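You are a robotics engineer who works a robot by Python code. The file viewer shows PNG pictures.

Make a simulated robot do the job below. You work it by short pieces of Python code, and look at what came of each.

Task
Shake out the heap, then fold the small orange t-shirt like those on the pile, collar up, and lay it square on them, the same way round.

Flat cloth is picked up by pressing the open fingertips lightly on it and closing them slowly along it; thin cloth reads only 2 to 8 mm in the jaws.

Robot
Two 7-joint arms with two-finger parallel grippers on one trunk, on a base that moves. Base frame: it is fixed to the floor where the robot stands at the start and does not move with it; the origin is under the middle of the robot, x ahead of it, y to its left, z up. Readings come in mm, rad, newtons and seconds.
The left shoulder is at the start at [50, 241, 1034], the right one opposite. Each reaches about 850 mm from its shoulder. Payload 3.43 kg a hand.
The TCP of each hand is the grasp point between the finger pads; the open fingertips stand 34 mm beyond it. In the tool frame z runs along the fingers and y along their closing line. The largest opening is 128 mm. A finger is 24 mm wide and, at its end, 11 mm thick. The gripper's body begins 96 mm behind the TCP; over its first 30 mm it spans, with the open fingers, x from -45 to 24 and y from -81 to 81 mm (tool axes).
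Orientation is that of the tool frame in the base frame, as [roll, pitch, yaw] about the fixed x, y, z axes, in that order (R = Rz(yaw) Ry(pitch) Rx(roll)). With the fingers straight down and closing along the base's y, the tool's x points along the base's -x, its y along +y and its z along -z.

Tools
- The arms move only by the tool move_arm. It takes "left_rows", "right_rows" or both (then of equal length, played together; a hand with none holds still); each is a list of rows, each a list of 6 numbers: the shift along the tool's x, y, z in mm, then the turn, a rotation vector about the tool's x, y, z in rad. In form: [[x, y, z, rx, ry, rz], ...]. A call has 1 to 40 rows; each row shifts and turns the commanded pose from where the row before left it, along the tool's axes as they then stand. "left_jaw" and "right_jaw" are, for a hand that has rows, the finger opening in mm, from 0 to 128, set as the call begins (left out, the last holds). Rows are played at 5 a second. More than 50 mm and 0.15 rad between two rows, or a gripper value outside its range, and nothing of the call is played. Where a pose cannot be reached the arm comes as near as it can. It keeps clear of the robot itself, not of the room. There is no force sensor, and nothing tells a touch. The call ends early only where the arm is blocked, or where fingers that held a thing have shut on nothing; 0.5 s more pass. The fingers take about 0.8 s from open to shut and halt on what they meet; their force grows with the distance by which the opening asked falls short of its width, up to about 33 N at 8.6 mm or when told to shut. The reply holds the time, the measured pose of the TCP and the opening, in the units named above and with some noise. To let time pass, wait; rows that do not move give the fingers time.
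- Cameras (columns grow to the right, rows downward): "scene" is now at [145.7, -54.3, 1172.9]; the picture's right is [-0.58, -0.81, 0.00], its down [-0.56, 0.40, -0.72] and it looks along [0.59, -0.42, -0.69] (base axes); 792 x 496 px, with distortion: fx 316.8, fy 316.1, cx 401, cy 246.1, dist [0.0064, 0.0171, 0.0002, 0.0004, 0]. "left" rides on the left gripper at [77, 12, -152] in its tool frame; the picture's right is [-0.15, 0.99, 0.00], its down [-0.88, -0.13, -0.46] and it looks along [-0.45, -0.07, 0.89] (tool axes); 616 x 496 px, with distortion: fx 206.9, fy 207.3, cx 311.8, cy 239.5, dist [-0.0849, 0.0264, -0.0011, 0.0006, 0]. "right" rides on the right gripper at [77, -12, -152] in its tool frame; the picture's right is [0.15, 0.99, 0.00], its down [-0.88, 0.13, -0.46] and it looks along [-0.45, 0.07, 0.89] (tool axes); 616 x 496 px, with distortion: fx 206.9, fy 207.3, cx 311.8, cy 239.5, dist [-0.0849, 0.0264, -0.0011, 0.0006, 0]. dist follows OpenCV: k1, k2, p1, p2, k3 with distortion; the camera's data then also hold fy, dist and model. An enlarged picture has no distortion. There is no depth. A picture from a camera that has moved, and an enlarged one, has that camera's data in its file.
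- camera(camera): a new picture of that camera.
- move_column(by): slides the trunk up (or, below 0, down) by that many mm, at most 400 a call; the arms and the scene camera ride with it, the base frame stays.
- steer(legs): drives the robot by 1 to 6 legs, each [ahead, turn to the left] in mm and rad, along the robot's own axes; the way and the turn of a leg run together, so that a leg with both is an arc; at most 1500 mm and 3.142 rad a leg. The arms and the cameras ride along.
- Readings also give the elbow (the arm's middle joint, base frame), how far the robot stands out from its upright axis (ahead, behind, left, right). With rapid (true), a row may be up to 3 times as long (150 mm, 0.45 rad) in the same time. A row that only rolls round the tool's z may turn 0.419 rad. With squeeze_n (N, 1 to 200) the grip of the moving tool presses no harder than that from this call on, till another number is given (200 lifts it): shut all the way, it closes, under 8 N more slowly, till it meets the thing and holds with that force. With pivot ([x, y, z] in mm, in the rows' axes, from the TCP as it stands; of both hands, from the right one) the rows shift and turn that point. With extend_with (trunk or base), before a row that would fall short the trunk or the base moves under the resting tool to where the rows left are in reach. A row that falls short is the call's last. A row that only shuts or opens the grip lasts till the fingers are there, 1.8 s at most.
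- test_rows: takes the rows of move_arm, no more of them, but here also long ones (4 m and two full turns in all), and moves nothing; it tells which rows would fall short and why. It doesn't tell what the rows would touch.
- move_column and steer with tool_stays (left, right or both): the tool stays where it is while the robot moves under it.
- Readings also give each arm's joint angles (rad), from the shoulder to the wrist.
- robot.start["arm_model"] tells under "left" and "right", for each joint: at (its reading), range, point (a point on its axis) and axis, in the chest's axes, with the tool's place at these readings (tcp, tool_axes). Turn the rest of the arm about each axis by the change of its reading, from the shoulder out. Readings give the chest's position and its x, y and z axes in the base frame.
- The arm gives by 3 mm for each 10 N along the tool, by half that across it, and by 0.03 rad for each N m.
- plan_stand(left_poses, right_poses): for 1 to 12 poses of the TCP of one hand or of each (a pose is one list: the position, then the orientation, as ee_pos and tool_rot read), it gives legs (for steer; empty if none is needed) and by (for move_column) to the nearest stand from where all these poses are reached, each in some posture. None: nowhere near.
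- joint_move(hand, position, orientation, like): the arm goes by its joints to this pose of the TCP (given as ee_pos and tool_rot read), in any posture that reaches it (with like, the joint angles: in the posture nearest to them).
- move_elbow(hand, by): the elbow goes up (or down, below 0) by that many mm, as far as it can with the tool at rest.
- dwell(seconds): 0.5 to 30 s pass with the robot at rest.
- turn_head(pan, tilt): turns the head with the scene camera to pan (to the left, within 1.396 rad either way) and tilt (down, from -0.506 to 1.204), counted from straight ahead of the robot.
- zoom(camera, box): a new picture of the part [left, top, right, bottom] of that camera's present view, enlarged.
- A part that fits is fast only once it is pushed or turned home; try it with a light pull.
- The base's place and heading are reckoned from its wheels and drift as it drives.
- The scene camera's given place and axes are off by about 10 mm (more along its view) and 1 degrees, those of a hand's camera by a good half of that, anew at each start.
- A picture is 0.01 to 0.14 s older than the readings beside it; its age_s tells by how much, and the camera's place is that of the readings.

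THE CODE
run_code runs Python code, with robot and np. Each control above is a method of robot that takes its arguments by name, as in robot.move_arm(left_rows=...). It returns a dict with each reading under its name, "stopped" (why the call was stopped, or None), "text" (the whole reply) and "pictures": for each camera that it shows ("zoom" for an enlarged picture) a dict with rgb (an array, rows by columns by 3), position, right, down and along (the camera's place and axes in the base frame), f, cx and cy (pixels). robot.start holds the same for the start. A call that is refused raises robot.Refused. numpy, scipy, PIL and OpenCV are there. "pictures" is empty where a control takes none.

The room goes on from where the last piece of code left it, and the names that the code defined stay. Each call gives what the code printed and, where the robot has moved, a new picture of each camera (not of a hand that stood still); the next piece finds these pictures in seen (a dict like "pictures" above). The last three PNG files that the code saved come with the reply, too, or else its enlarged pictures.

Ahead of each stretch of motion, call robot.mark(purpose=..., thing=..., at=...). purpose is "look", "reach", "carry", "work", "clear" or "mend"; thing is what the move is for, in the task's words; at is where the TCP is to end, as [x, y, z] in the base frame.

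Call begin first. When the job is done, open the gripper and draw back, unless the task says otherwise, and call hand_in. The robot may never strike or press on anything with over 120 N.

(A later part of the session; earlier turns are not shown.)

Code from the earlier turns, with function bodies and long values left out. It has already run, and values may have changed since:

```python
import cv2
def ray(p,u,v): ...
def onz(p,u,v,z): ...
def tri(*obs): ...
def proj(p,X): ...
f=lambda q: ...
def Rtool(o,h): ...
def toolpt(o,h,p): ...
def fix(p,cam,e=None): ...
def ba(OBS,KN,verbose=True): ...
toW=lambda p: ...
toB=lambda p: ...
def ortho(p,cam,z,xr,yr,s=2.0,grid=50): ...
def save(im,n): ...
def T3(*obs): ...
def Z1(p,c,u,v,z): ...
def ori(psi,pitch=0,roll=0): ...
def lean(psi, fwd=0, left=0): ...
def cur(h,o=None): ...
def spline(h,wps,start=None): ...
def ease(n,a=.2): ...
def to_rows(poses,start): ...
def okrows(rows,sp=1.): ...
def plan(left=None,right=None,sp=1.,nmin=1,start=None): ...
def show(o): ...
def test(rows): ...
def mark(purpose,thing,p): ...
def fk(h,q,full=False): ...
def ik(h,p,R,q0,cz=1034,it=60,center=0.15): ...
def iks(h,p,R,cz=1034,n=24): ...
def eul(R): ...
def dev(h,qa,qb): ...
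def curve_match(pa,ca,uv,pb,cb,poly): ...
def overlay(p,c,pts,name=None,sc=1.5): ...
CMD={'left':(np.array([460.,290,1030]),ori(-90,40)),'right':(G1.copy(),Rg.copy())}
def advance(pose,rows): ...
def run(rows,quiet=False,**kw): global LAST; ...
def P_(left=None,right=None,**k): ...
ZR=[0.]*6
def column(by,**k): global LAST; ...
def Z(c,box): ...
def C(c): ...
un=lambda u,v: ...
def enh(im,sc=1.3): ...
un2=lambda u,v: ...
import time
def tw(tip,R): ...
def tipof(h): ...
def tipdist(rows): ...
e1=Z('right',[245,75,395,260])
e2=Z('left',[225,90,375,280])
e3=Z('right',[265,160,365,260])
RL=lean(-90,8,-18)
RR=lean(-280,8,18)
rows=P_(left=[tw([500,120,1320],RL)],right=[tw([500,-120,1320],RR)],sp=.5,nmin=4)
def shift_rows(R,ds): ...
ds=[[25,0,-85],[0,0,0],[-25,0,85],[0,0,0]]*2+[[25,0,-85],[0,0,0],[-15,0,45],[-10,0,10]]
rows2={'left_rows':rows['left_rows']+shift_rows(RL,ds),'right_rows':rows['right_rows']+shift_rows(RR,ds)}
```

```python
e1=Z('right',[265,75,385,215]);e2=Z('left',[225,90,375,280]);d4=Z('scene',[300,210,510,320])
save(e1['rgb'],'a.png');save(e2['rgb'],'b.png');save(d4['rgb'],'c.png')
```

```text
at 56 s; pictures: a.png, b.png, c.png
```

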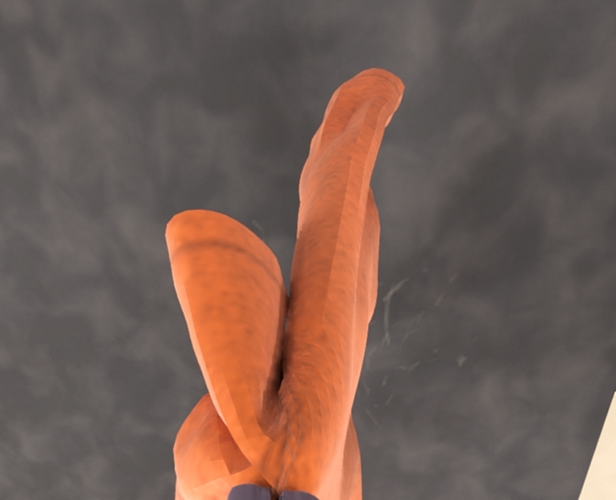

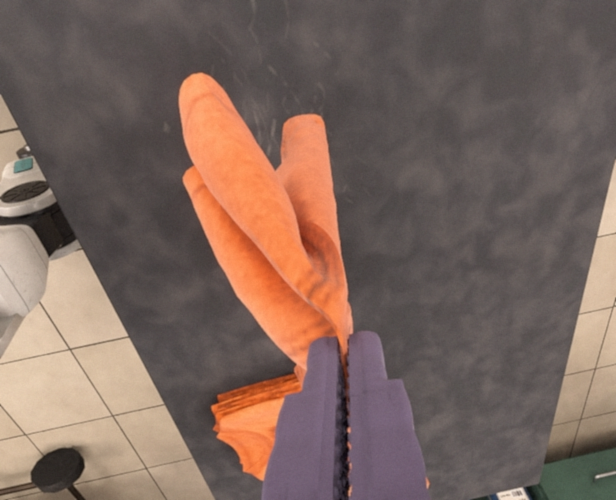

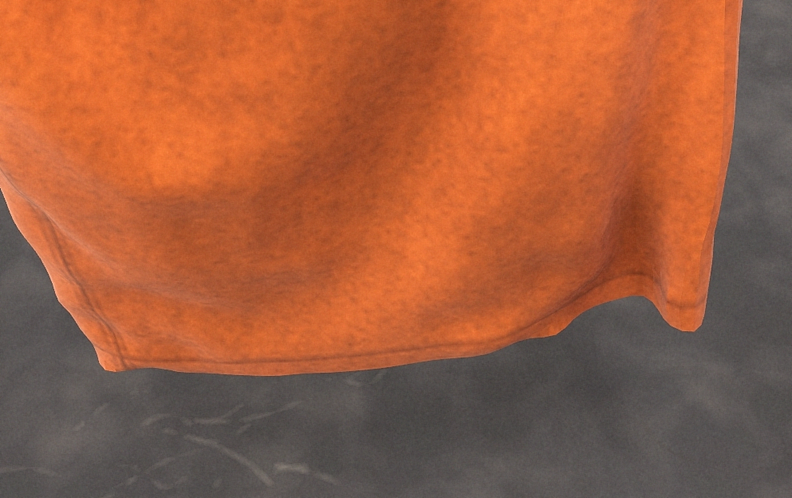

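```python
print(T3((d4,'scene',693,331),(e1,'right',392,75)))
for uv in[(108,371),(300,375),(555,335)]: print([Z1(d4,'scene',*uv,z) for z in(900,930,960)])
def RLay(f): return lean(-90,f,-18),lean(-275,f,18)
yc=15;hw=120
path=[((400,1235),3),((335,1172),0),((400,1100),5),((540,965),17),((690,835),28),((712,815),30)]
wl=[tw([x,yc+hw,z],RLay(f)[0]) for (x,z),f in path];wr=[tw([x,yc-hw,z],RLay(f)[1]) for (x,z),f in path]
rows=P_(left=wl,right=wr,sp=.8);test(rows);print(tipdist(rows))
```

```text
(array([ 467.6, -165.6,  956. ]), [0.7, 0.7])
[array([520.9,  96.3, 900. ]), array([497.1,  90.5, 930. ]), array([473.4,  84.8, 960. ])]
[array([507.2,   4.9, 900. ]), array([484.3,   5.1, 930. ]), array([461.5,   5.2, 960. ])]
[array([ 516.1, -121.7,  900. ]), array([ 492.7, -113.3,  930. ]), array([ 469.2, -104.9,  960. ])]
26 rows: every row is in reach
[242. 242. 242. 242. 242. 242. 242. 242. 242. 242. 242. 242. 242. 242.
 242. 242. 242. 242. 242. 242. 242. 242. 242. 242. 242. 242.]
at 56 s; pictures: scene
```

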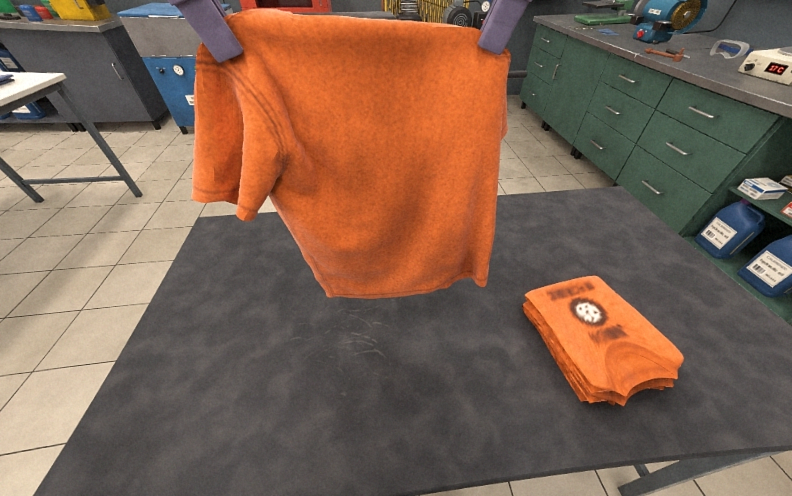

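```python
yc=25
path=[((420,1240),4),((345,1178),0),((400,1105),5),((540,970),17),((690,840),28),((725,816),30)]
wl=[tw([x,yc+hw,z],RLay(f)[0]) for (x,z),f in path];wr=[tw([x,yc-hw,z],RLay(f)[1]) for (x,z),f in path]
rows=P_(left=wl,right=wr,sp=.8);test(rows)
mark('work','lay the t-shirt flat, face down',wl[-1][0])
run(rows)
```

```text
25 rows: every row is in reach
left: p[707.4 154.5 844. ] z[ 0.49 -0.3  -0.82] y[0.87 0.08 0.49] gap 2.5 q[ 1.31  0.38 -1.76  0.84  1.64 -0.59 -1.12] elb[ 334.  339. 1145.]
right: p[ 708.6 -105.6  845.1] z[ 0.5   0.29 -0.82] y[-0.87  0.17 -0.47] gap 2.2 q[ 1.35  0.26 -1.85  0.8  -1.52  0.57  2.23] elb[ 345. -302. 1151.]
t 61.8 stopped None chest [-1.000e+00  1.000e+00  1.223e+03] ["left joints allow a turn about the tool's z of: [1.745, -4.189]", "right joints allow a turn about the tool's z of: [1.047, -5.236]"]
off {'left': array([-0.9, -0.5,  0.1]), 'right': array([ 0.4, -0.5,  1.2])}
at 62 s; pictures: scene, right, left
```

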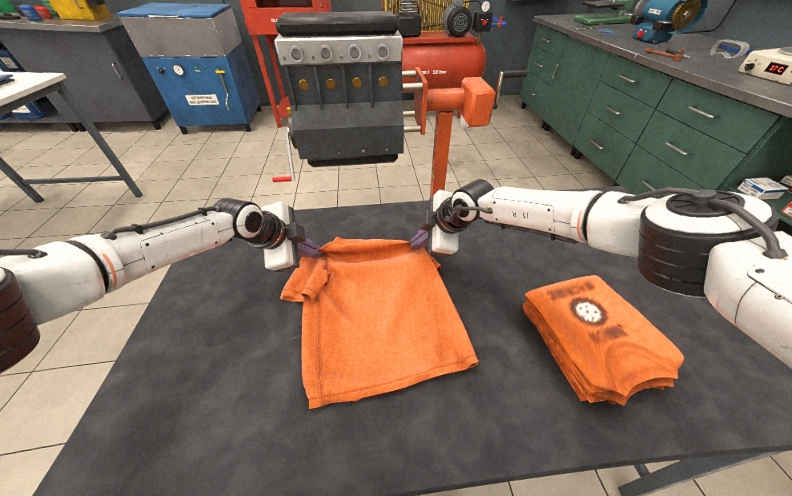

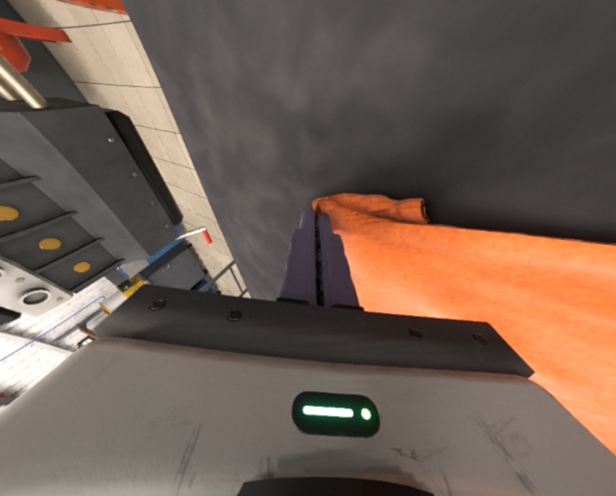

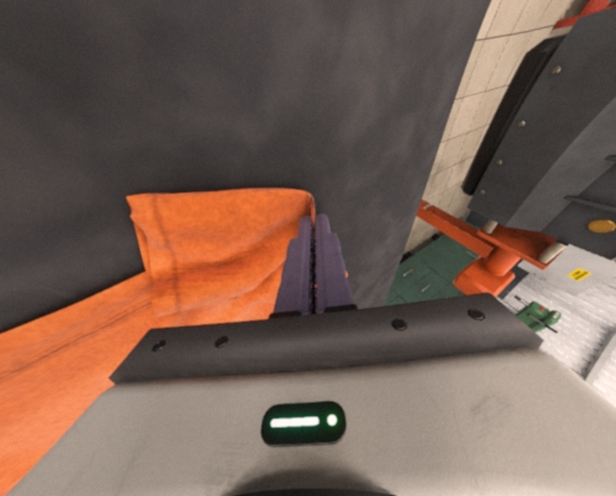

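```python
f1=Z('scene',[255,215,515,420]);save(ortho(f1,'scene',805,(300,820),(-260,280),1.7),'a.png')
f2=Z('scene',[270,215,460,320]);save(f2['rgb'],'b.png')
```

```text
at 62 s; pictures: a.png, b.png
```

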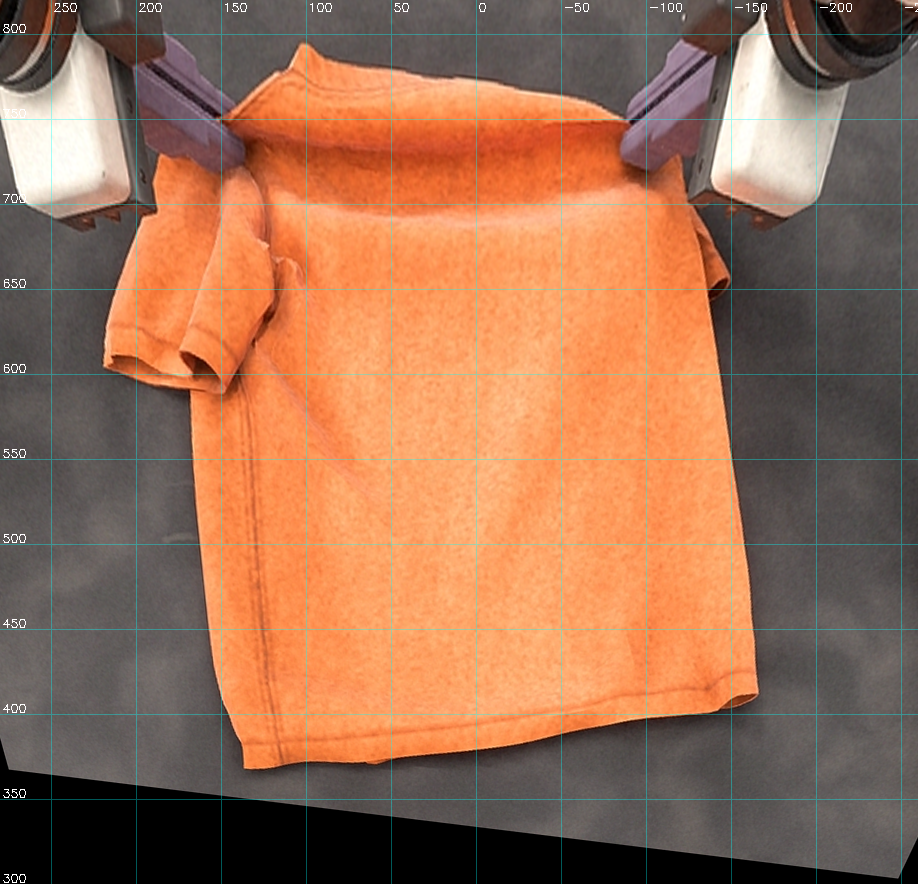

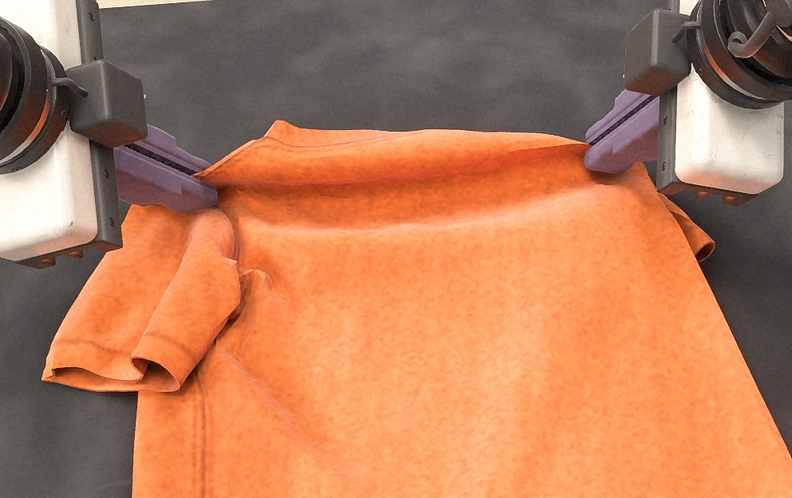

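```python
mark('clear','t-shirt shoulders',CMD['left'][0]+[-30,10,70])
run({'left_rows':[ZR]*2,'right_rows':[ZR]*2},left_jaw=34,right_jaw=34,quiet=True)
HL=np.array([392.,118,803]);RHL=ori(8)
RHR=ori(-180+5)
wl=[tw(tipof('left')+[-25,15,55],RLay(26)[0]),tw([520,135,900],lean(-40,10,-8)),tw(HL+[0,0,45],RHL)]
wr=[tw(tipof('right')+[-25,-15,55],RLay(26)[1]),tw([540,-135,905],lean(-225,10,8)),tw([428,-150,875],RHR)]
rows=P_(left=wl,right=wr);test(rows)
mark('reach','hem corners of the t-shirt',wl[-1][0])
run(rows)
g1=Z('left',[235,150,395,290]);g2=Z('right',[235,140,395,290])
```

```text
17 rows: every row is in reach
left: p[391.5 117.3 882.8] z[-0. -0. -1.] y[-0.14  0.99 -0.  ] gap 34.6 q[ 1.61  0.56 -1.96  1.94  1.47 -1.21  1.53] elb[ 323.  390. 1226.]
right: p[ 428.3 -150.3  909.2] z[ 0. -0. -1.] y[ 0.09 -1.    0.  ] gap 34.0 q[ 1.74  0.61 -2.04  1.86 -1.54  1.18  1.12] elb[ 311. -402. 1259.]
t 66.7 stopped None chest [-1.000e+00  1.000e+00  1.224e+03] ["left joints allow a turn about the tool's z of: [4.538, -1.396]", "right joints allow a turn about the tool's z of: [1.92, -4.014]"]
off {'left': array([-0.5, -0.7,  0.8]), 'right': array([ 0.3, -0.3,  0.2])}
at 67 s; pictures: scene, right, left, 101_zoom.png, 102_zoom.png
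```

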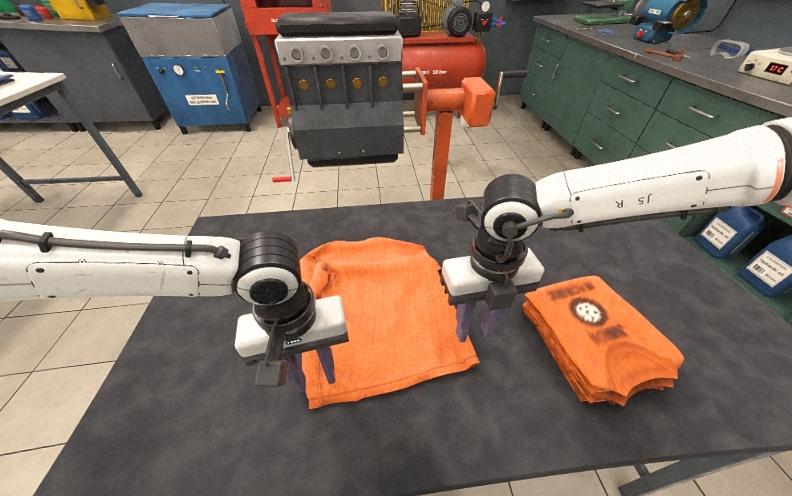

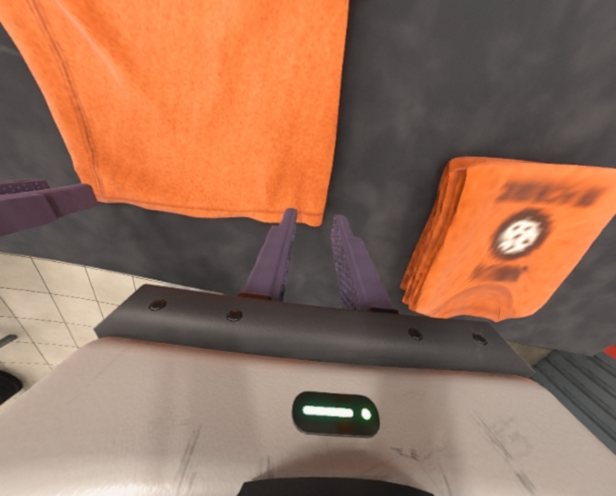

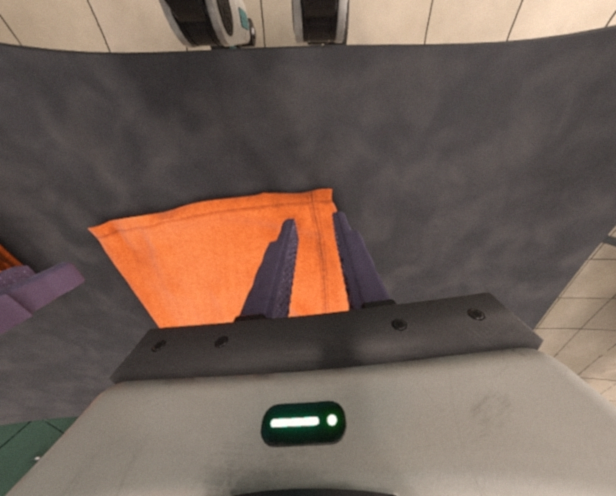

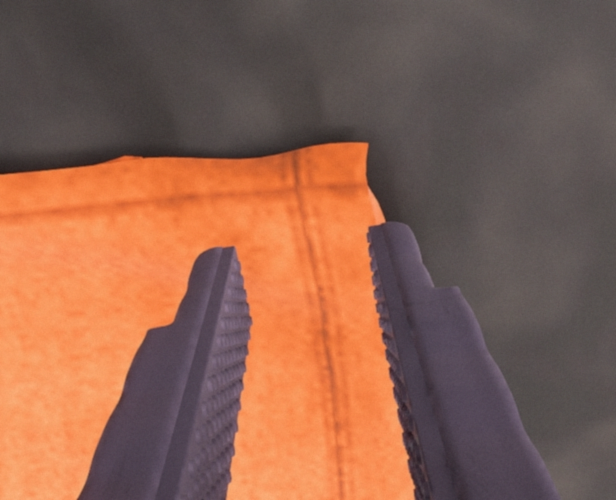

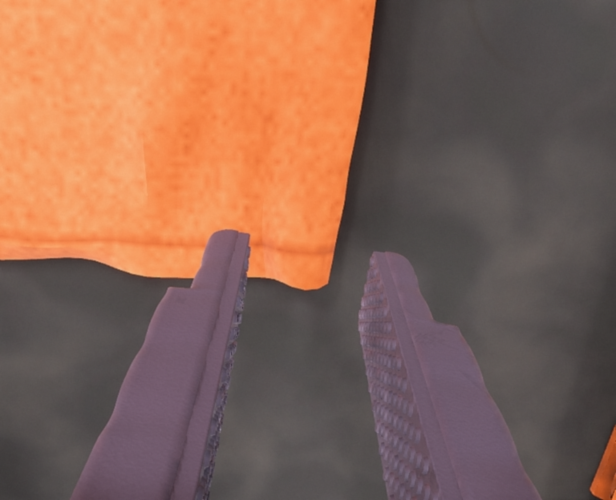

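```python
h1=Z('scene',[285,365,365,420]);h2=Z('scene',[425,335,505,390]);g3=Z('right',[60,140,150,220])
print('seam at hem',T3((g1,'left',296,150),(h1,'scene',*proj(fix(h1,'scene'),toB([370,114,805]))[0])))
for uv in[(296,150),(298,187),(318,290),(335,420),(367,143),(382,220)]: print(uv,Z1(g1,'left',*uv,806))
for uv in[(326,287),(348,180),(375,10),(160,277)]: print(uv,Z1(g2,'right',*uv,808))
save(h1['rgb'],'a.png');save(h2['rgb'],'b.png')
```

```text
seam at hem (array([366.9, 113.2, 811.4]), [0.8, 0.8])
(296, 150) [367.5 113.5 806. ]
(298, 187) [379.3 114.  806. ]
(318, 290) [415.4 120.3 806. ]
(335, 420) [469.  126.6 806. ]
(367, 143) [365.6 135.5 806. ]
(382, 220) [390.6 141.1 806. ]
(326, 287) [ 398.1 -166.4  808. ]
(348, 180) [ 441.8 -163.4  808. ]
(375, 10) [ 498.7 -156.9  808. ]
(160, 277) [ 386.9 -101.1  808. ]
at 67 s; pictures: a.png, b.png
```

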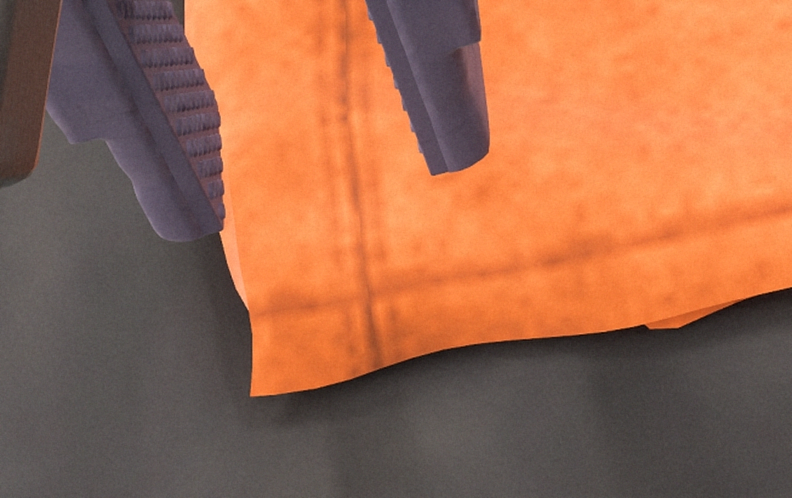

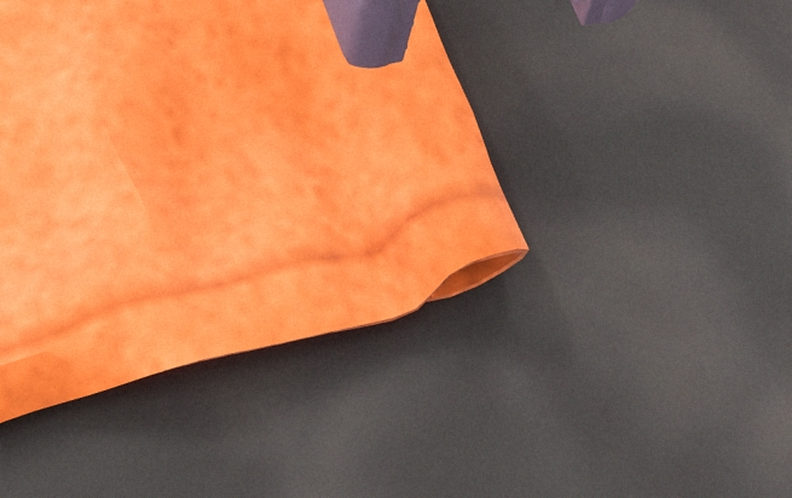

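```python
HL=np.array([388.,115.5,803])
rows=P_(left=[tw(HL,RHL)],sp=.3)
mark('reach','left hem corner of the t-shirt',HL+[0,0,34])
run(rows)
g1=Z('left',[255,170,375,280])
```

```text
left: p[387.6 114.3 838. ] z[-0. -0. -1.] y[-0.14  0.99 -0.  ] gap 34.6 q[ 1.53  0.52 -2.02  1.88  1.38 -1.14  1.56] elb[ 328.  380. 1203.]
right: p[ 428.7 -150.6  909. ] z[ 0. -0. -1.] y[ 0.09 -1.    0.  ] gap 34.0 q[ 1.74  0.61 -2.04  1.86 -1.54  1.18  1.12] elb[ 311. -402. 1259.]
t 67.9 stopped None chest [-1.000e+00  1.000e+00  1.224e+03] ["left joints allow a turn about the tool's z of: [4.538, -1.396]"]
off {'left': array([-0.4, -1.2,  1. ]), 'right': array([ 0.7, -0.6,  0. ])}
at 68 s; pictures: scene, left, 108_zoom.png
```

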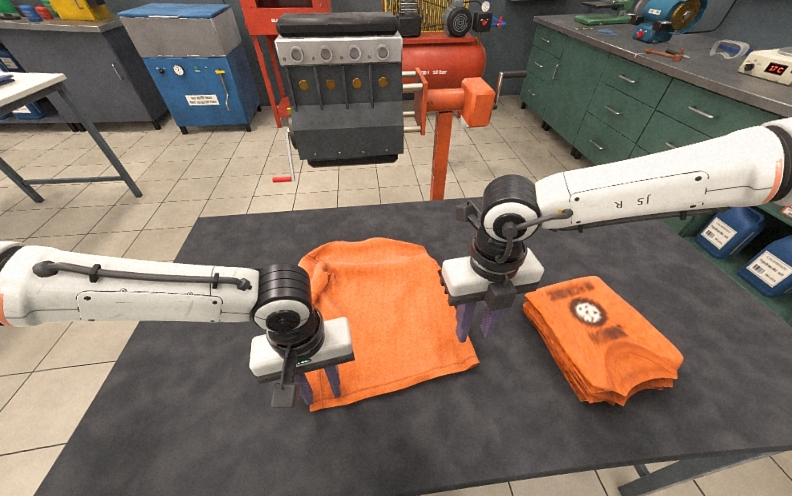

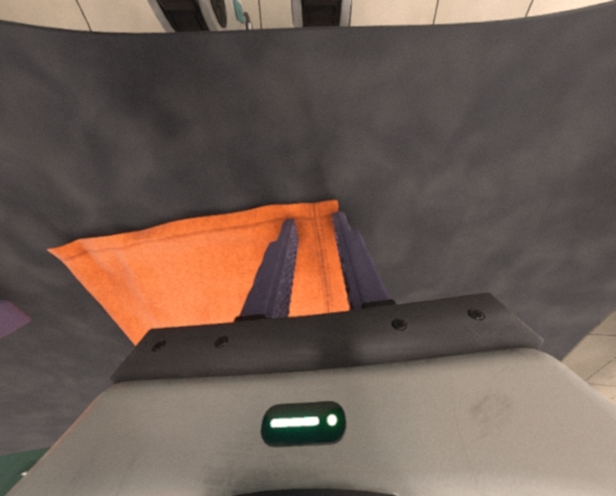

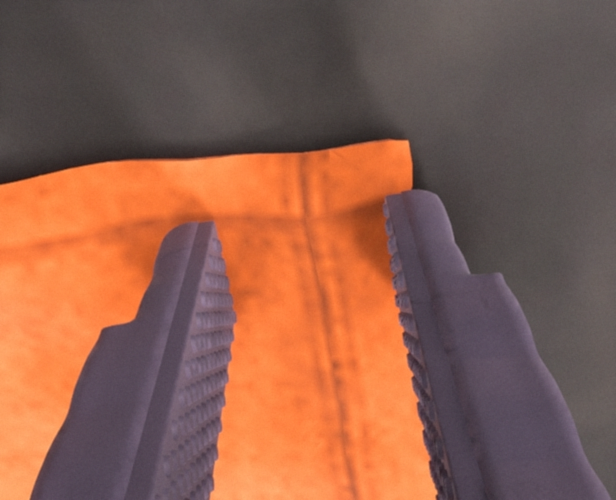

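```python
run({'left_rows':[[0,0,1.5,0,0,0]]})
run({'left_rows':[ZR]},left_jaw=0,squeeze_n=7)
g1=Z('left',[255,170,375,280]);h1=Z('scene',[285,365,365,420])
```

```text
left: p[387.7 114.4 837.3] z[-0.   -0.01 -1.  ] y[-0.14  0.99 -0.01] gap 34.6 q[ 1.52  0.52 -2.02  1.88  1.38 -1.13  1.56] elb[ 328.  380. 1202.]
right: p[ 428.7 -150.5  909.5] z[ 0. -0. -1.] y[ 0.09 -1.    0.  ] gap 34.0 q[ 1.74  0.61 -2.04  1.86 -1.54  1.18  1.12] elb[ 311. -402. 1260.]
t 68.6 stopped None chest [-1.000e+00  1.000e+00  1.224e+03] ["left joints allow a turn about the tool's z of: [4.538, -1.396]"]
off {'left': array([-0.3, -1.1,  1.8]), 'right': array([ 0.7, -0.5,  0.5])}
left: p[388.3 114.1 837.4] z[ 0.   -0.01 -1.  ] y[-0.14  0.99 -0.01] gap 2.9 q[ 1.52  0.52 -2.02  1.88  1.37 -1.13  1.55] elb[ 328.  381. 1202.]
right: p[ 428.6 -150.4  909.5] z[ 0. -0. -1.] y[ 0.09 -1.    0.  ] gap 34.0 q[ 1.74  0.61 -2.04  1.86 -1.54  1.18  1.12] elb[ 311. -402. 1260.]
t 71.9 stopped None chest [-1.000e+00  1.000e+00  1.224e+03] ["left joints allow a turn about the tool's z of: [4.538, -1.396]"]
off {'left': array([ 0.3, -1.4,  1.9]), 'right': array([ 0.6, -0.4,  0.5])}
at 72 s; pictures: scene, left, 112_zoom.png, 113_zoom.png
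```

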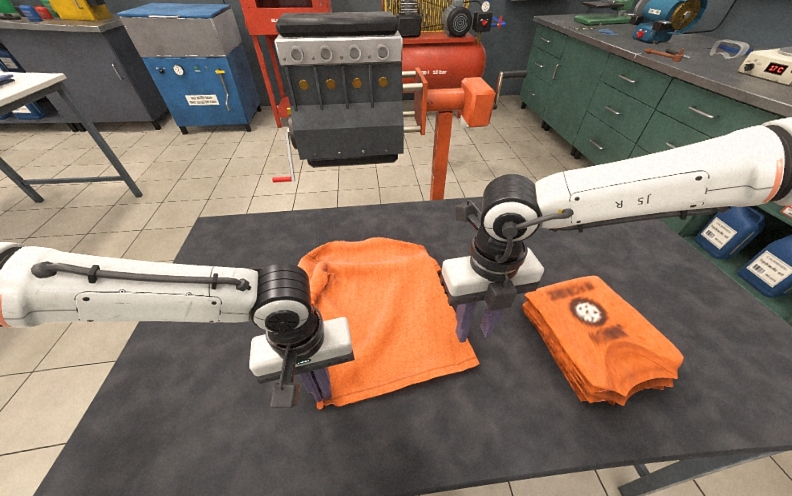

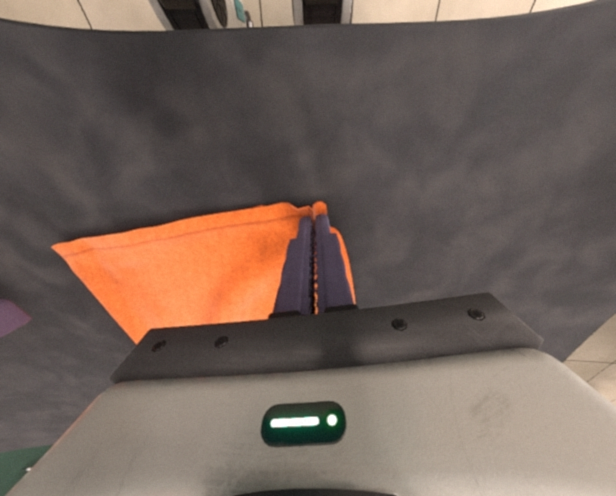

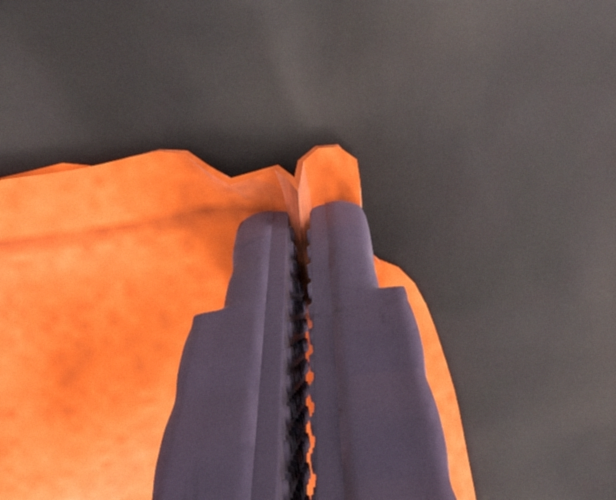

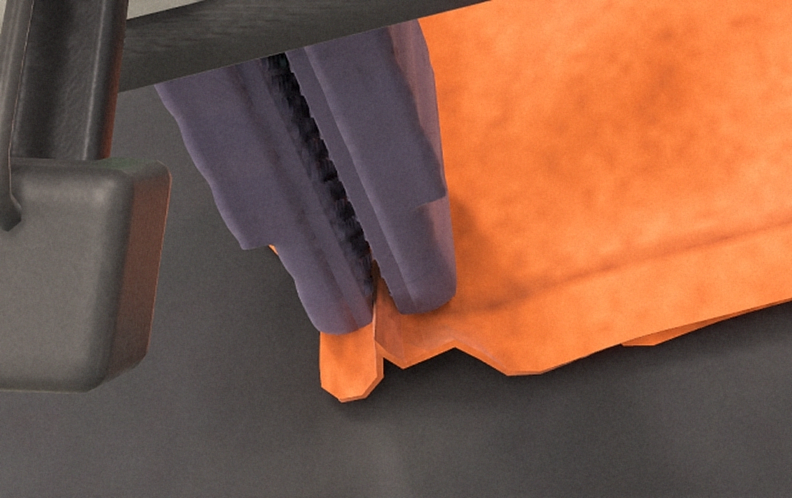

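```python
rows=P_(left=[tw([387,122,822],RHL),tw([386,155,835],RHL)],sp=.35)
mark('work','draw the hem flat by its left side seam',[386,155,869])
run(rows,squeeze_n=200)
h1=Z('scene',[255,330,505,420]);g2=Z('right',[215,140,375,290]);g1=Z('left',[225,160,375,280])
```

```text
left: p[385.5 154.5 869.9] z[ 0.  0. -1.] y[-0.14  0.99  0.  ] gap 2.9 q[ 1.6   0.67 -2.    1.99  1.41 -1.18  1.49] elb[ 305.  420. 1222.]
right: p[ 428.7 -150.4  909.5] z[ 0. -0. -1.] y[ 0.09 -1.    0.  ] gap 34.0 q[ 1.74  0.61 -2.04  1.86 -1.54  1.18  1.12] elb[ 311. -402. 1260.]
t 73.4 stopped None chest [-1.000e+00  1.000e+00  1.224e+03] ["left joints allow a turn about the tool's z of: [4.363, -1.571]"]
off {'left': array([-0.5, -0.5,  0.9]), 'right': array([ 0.7, -0.4,  0.5])}
at 74 s; pictures: scene, left, 116_zoom.png, 117_zoom.png, 118_zoom.png
```

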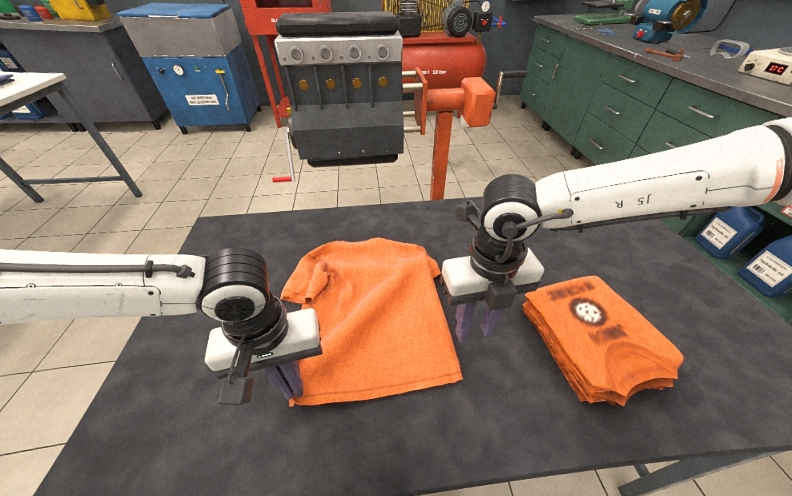

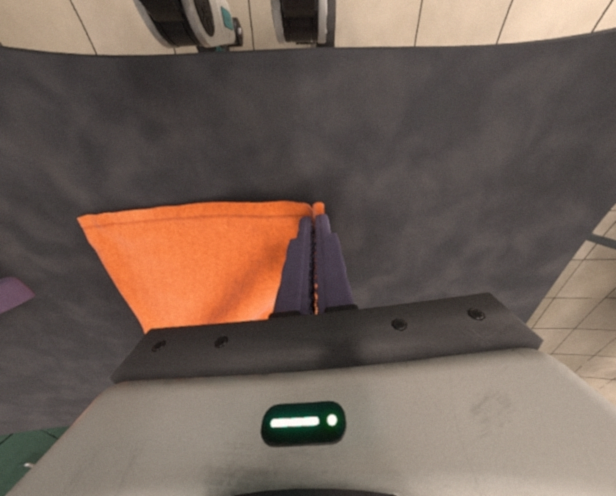

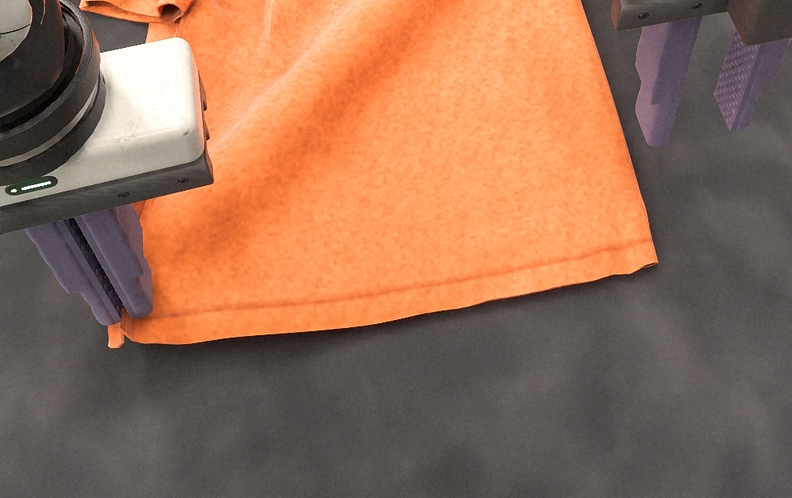

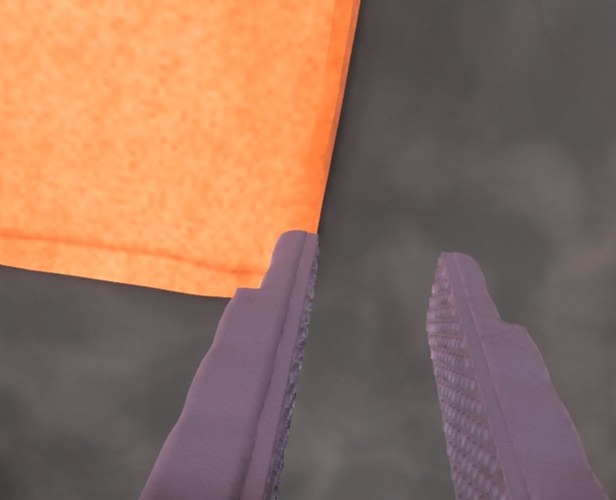

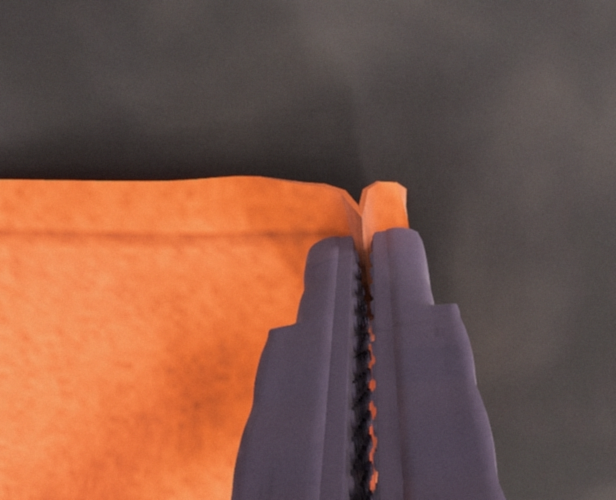

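```python
print(Z1(h1,'scene',657,263,806),Z1(h1,'scene',628,150,806),Z1(h1,'scene',500,300,806),Z1(g2,'right',320,230,806),Z1(g2,'right',358,5,806),Z1(g2,'right',230,296,806))
```

```text
[ 384.3 -128.3  806. ] [ 453.7 -128.8  806. ] [374.9 -38.6 806. ] [ 414.4 -132.7  806. ] [ 494.6 -129.2  806. ] [ 378.4 -102.6  806. ]
at 74 s; pictures: none, as the robot has not moved
```

```python
HR=np.array([401.,-109,801.8]);RHR=ori(-178)
rows=P_(right=[tw(HR+[0,0,28],RHR),tw(HR,RHR)],sp=.45)
mark('reach','right hem corner of the t-shirt',HR+[0,0,34])
run(rows)
rows=P_(left=[tw([390,137,832],ori(4))],nmin=5);rows['right_rows']=[ZR]*len(rows['left_rows'])
run(rows,right_jaw=0,squeeze_n=20)
g2=Z('right',[255,170,375,280]);h2=Z('scene',[405,335,485,400])
```

```text
left: p[385.6 153.9 870. ] z[ 0.  0. -1.] y[-0.14  0.99  0.  ] gap 2.9 q[ 1.6   0.67 -2.    1.99  1.41 -1.19  1.49] elb[ 305.  420. 1222.]
right: p[ 401.8 -109.2  836.8] z[ 0. -0. -1.] y[ 0.03 -1.    0.  ] gap 34.0 q[ 1.58  0.46 -2.08  1.82 -1.7   1.08  1.35] elb[ 334. -363. 1217.]
t 75.0 stopped None chest [-1.000e+00  1.000e+00  1.224e+03] ["right joints allow a turn about the tool's z of: [1.571, -4.363]"]
off {'left': array([-0.4, -1.1,  1. ]), 'right': array([ 0.8, -0.2,  1. ])}
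left: p[389.2 135.9 866.8] z[ 0.  0. -1.] y[-0.07  1.    0.  ] gap 3.2 q[ 1.6   0.6  -2.01  1.95  1.42 -1.17  1.45] elb[ 316.  402. 1222.]
right: p[ 402.2 -109.6  836.8] z[ 0. -0. -1.] y[ 0.03 -1.    0.  ] gap 2.3 q[ 1.58  0.47 -2.08  1.82 -1.7   1.08  1.35] elb[ 334. -365. 1217.]
t 76.5 stopped None chest [-1.000e+00  1.000e+00  1.224e+03] ["left joints allow a turn about the tool's z of: [4.363, -1.571]", "right joints allow a turn about the tool's z of: [1.571, -4.363]"]
off {'left': array([-0.8, -1.1,  0.8]), 'right': array([ 1.2, -0.6,  1. ])}
at 77 s; pictures: scene, right, left, 122_zoom.png, 123_zoom.png
```

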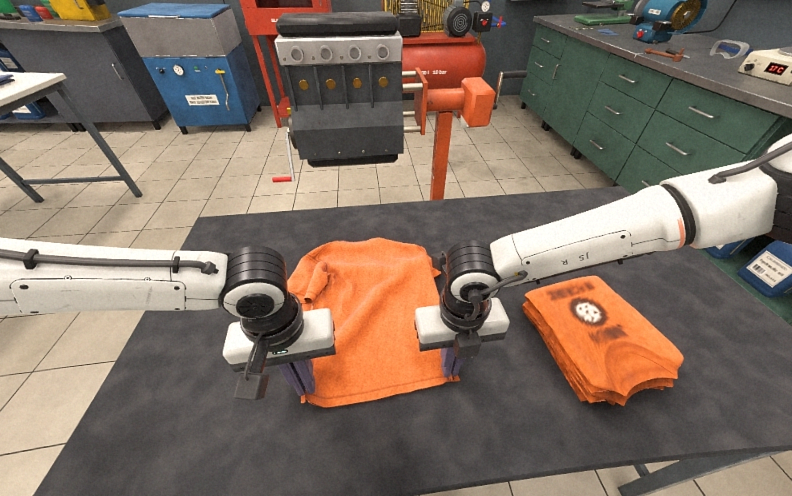

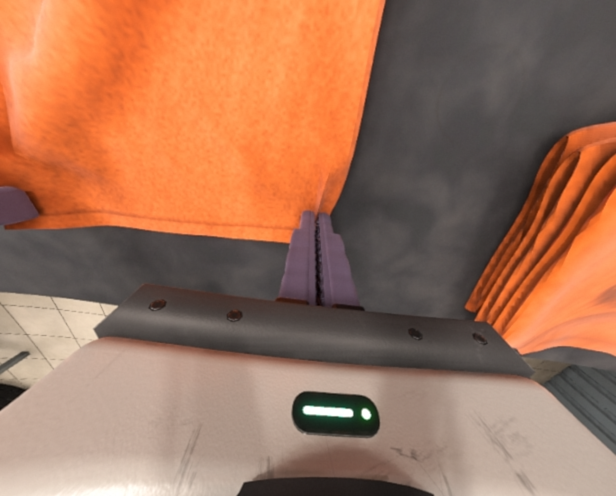

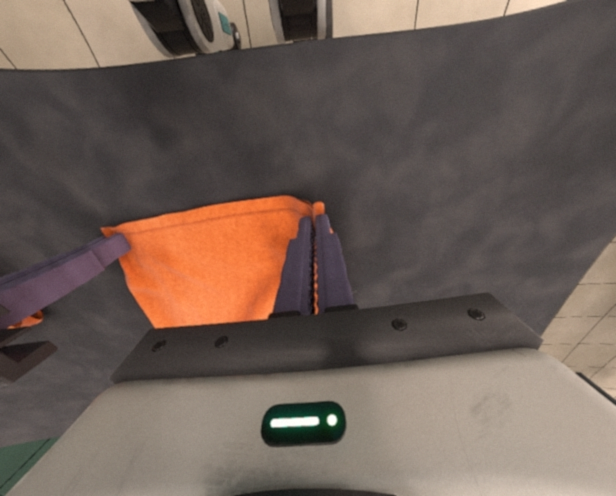

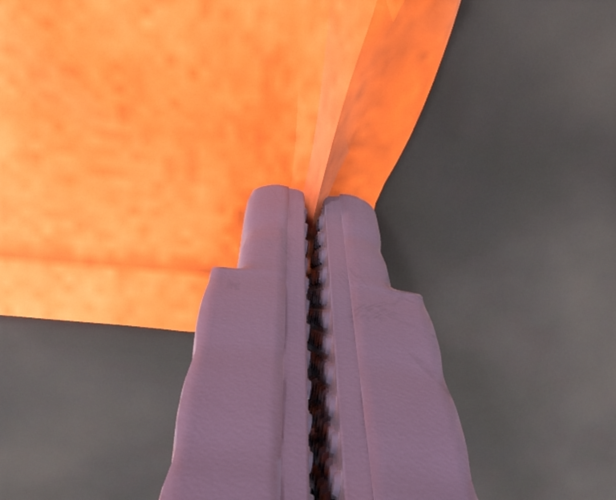

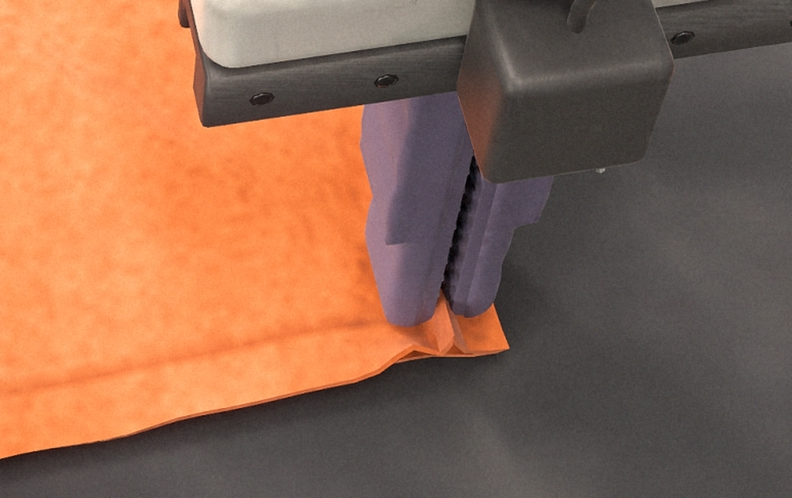

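```python
yc=20;hw=121
def RH(f,i): return lean(0,f,-i),lean(-180,f,i)
path=[((410,880),0,2),((470,1060),3,9),((530,1300),12,16)]
wl=[tw([x,yc+hw,z],RH(f,i)[0]) for (x,z),f,i in path];wr=[tw([x,yc-hw,z],RH(f,i)[1]) for (x,z),f,i in path]
rows=P_(left=wl,right=wr,sp=.9);print(tipdist(rows))
RL,RR=RH(12,16)
ds=[[0,0,0],[20,0,-70],[0,0,0],[-20,0,70],[0,0,0],[20,0,-70],[0,0,0],[-12,0,45],[-8,0,15]]
rows2={'left_rows':rows['left_rows']+shift_rows(RL,ds),'right_rows':rows['right_rows']+shift_rows(RR,ds)}
test(rows2)
```

```text
[247. 246. 244. 244. 244. 244. 244. 244. 244. 244. 244. 244. 244. 244.]
23 rows: every row is in reach
at 77 s; pictures: scene
```

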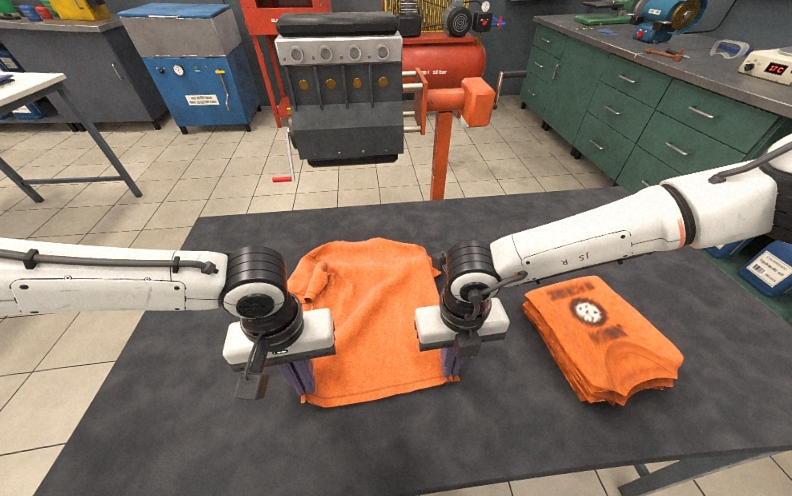

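```python
mark('work','lift the t-shirt by its hem to free collar and sleeves',wl[-1][0])
run(rows,squeeze_n=200)
time.sleep(1.5)
d3=Z('scene',[150,0,580,330])
```

```text
left: p[ 523.4  150.6 1332.9] z[ 0.21 -0.28 -0.94] y[ 0.03  0.96 -0.28] gap 2.9 q[ 2.21  0.5  -1.52  1.12  2.03 -1.77  0.77] elb[ 277.  372. 1392.]
right: p[ 521.9 -109.9 1333.2] z[ 0.21  0.27 -0.94] y[ 0.03 -0.96 -0.27] gap 2.3 q[ 2.23  0.41 -1.57  1.09 -1.07  1.73  0.8 ] elb[ 278. -346. 1403.]
t 79.8 stopped None chest [-1.000e+00  1.000e+00  1.224e+03] ["left joints allow a turn about the tool's z of: [3.84, -2.618]", "right joints allow a turn about the tool's z of: [2.269, -3.84]"]
off {'left': array([0.4, 0.3, 1. ]), 'right': array([-1.1,  0.4,  1.3])}
at 82 s; pictures: scene, right, left, 128_zoom.png
```

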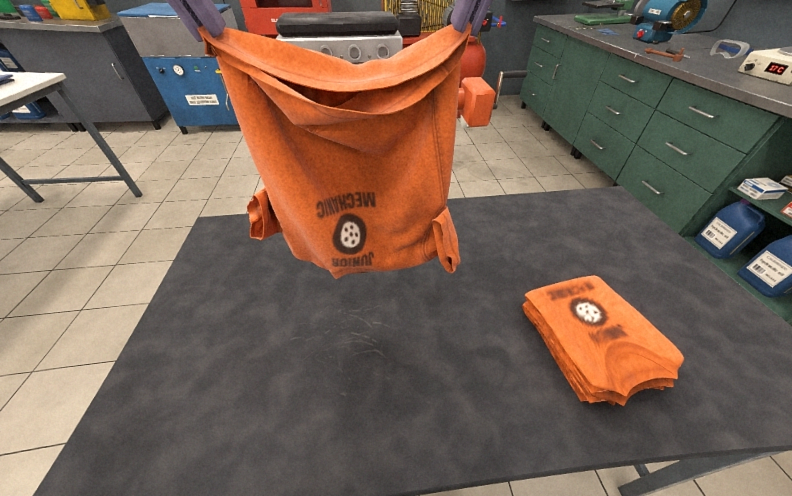

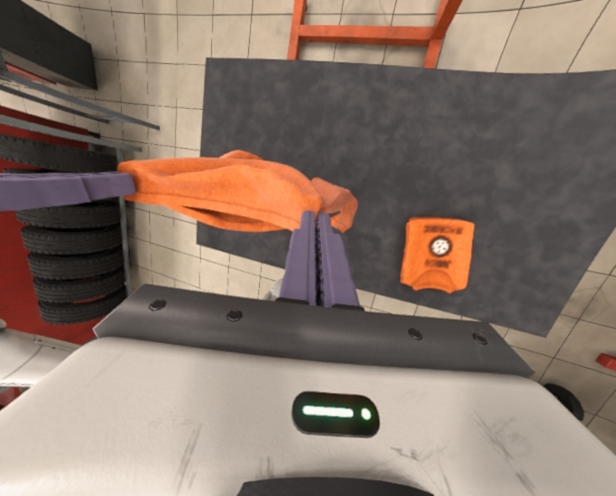

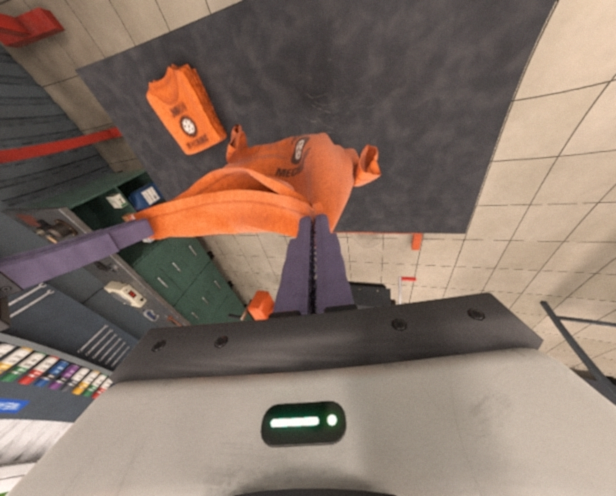

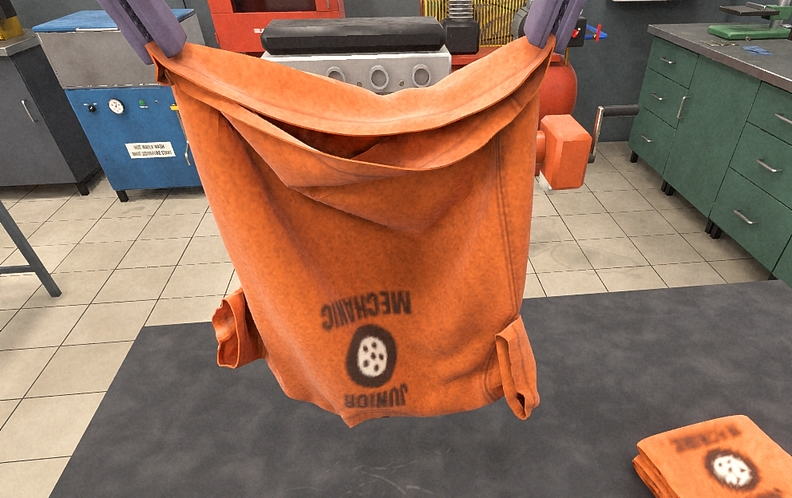

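```python
yc=20;hw=128
path=[((430,1260),6,14),((345,1205),0,13),((395,1130),3,11),((530,990),10,10),((680,850),20,10),((705,835),24,10)]
wl=[tw([x,yc+hw,z],RH(f,i)[0]) for (x,z),f,i in path];wr=[tw([x,yc-hw,z],RH(f,i)[1]) for (x,z),f,i in path]
rows=P_(left=wl,right=wr,sp=.85);test(rows)
lo=T3((d3,'scene',350,428),(seen['left'],'left',322,133));print(lo)
```

```text
24 rows: every row is in reach
(array([522.4,  73.4, 939. ]), [6.3, 6.3])
at 85 s; pictures: scene
```

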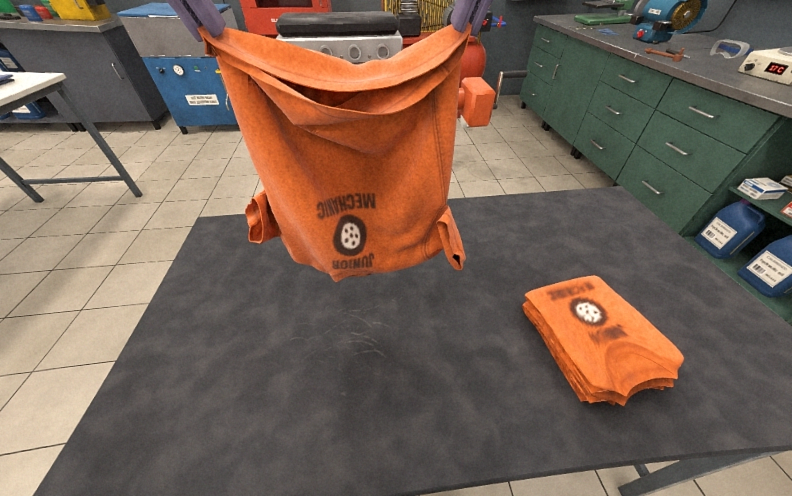

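```python
k1=Z('left',[215,100,395,220]);k2=Z('scene',[235,180,480,300]);k3=Z('right',[200,130,370,250])
```

```text
at 85 s; pictures: 132_zoom.png, 133_zoom.png, 134_zoom.png
```

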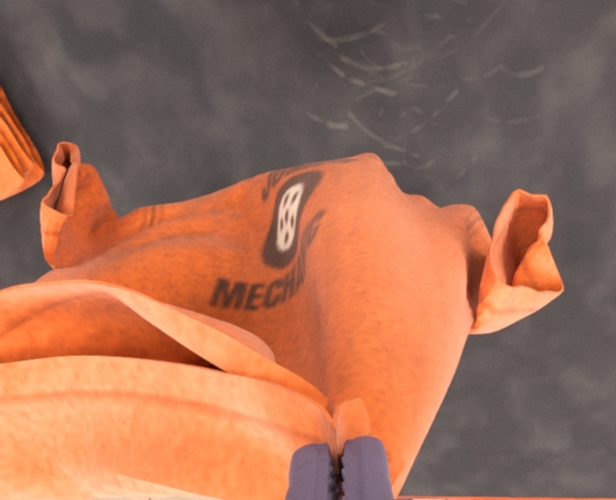

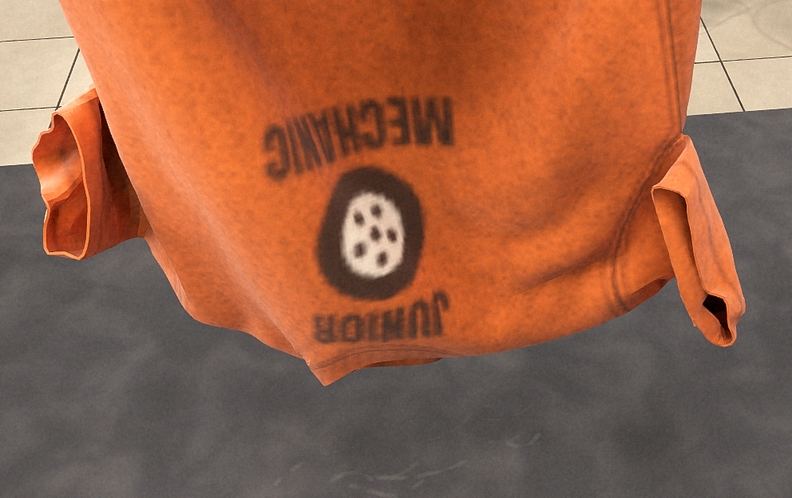

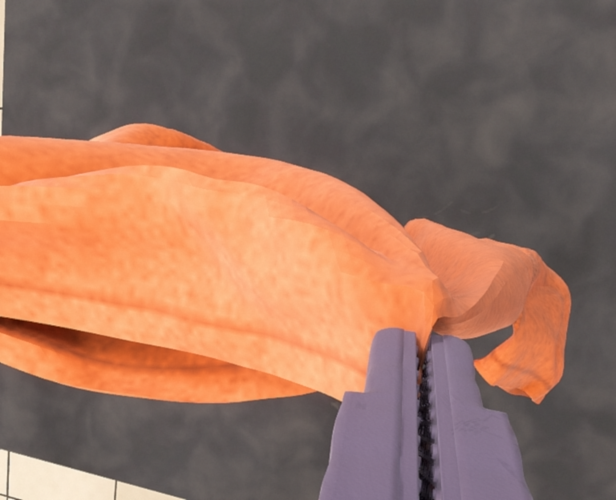

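```python
path=[((430,1262),6,14),((335,1205),0,13),((385,1135),3,11),((540,985),11,10),((690,855),23,10),((735,830),30,10)]
wl=[tw([x,yc+hw,z],RH(f,i)[0]) for (x,z),f,i in path];wr=[tw([x,yc-hw,z],RH(f,i)[1]) for (x,z),f,i in path]
rows=P_(left=wl,right=wr,sp=.85);test(rows)
mark('mend','lay the t-shirt face up to take a true grip',wl[-1][0])
run(rows)
f1=Z('scene',[235,215,515,440]);save(ortho(f1,'scene',806,(280,820),(-260,280),1.7),'a.png')
```

```text
27 rows: every row is in reach
left: p[717.4 152.5 859.3] z[ 0.49 -0.17 -0.85] y[ 0.04  0.98 -0.17] gap 2.9 q[ 1.38  0.3  -1.81  0.8   1.49 -0.69  0.61] elb[ 345.  314. 1161.]
right: p[ 718.8 -115.   860.5] z[ 0.5   0.16 -0.85] y[ 0.04 -0.99 -0.16] gap 2.3 q[ 1.39  0.2  -1.87  0.75 -1.64  0.68  0.68] elb[ 350. -284. 1164.]
t 90.7 stopped None chest [-1.000e+00  1.000e+00  1.224e+03] ["left joints allow a turn about the tool's z of: [3.491, -2.443]", "right joints allow a turn about the tool's z of: [2.269, -3.665]"]
off {'left': array([-0.7, -1.2,  0.3]), 'right': array([ 0.7, -1.3,  1.5])}
at 91 s; pictures: scene, right, left, a.png
```

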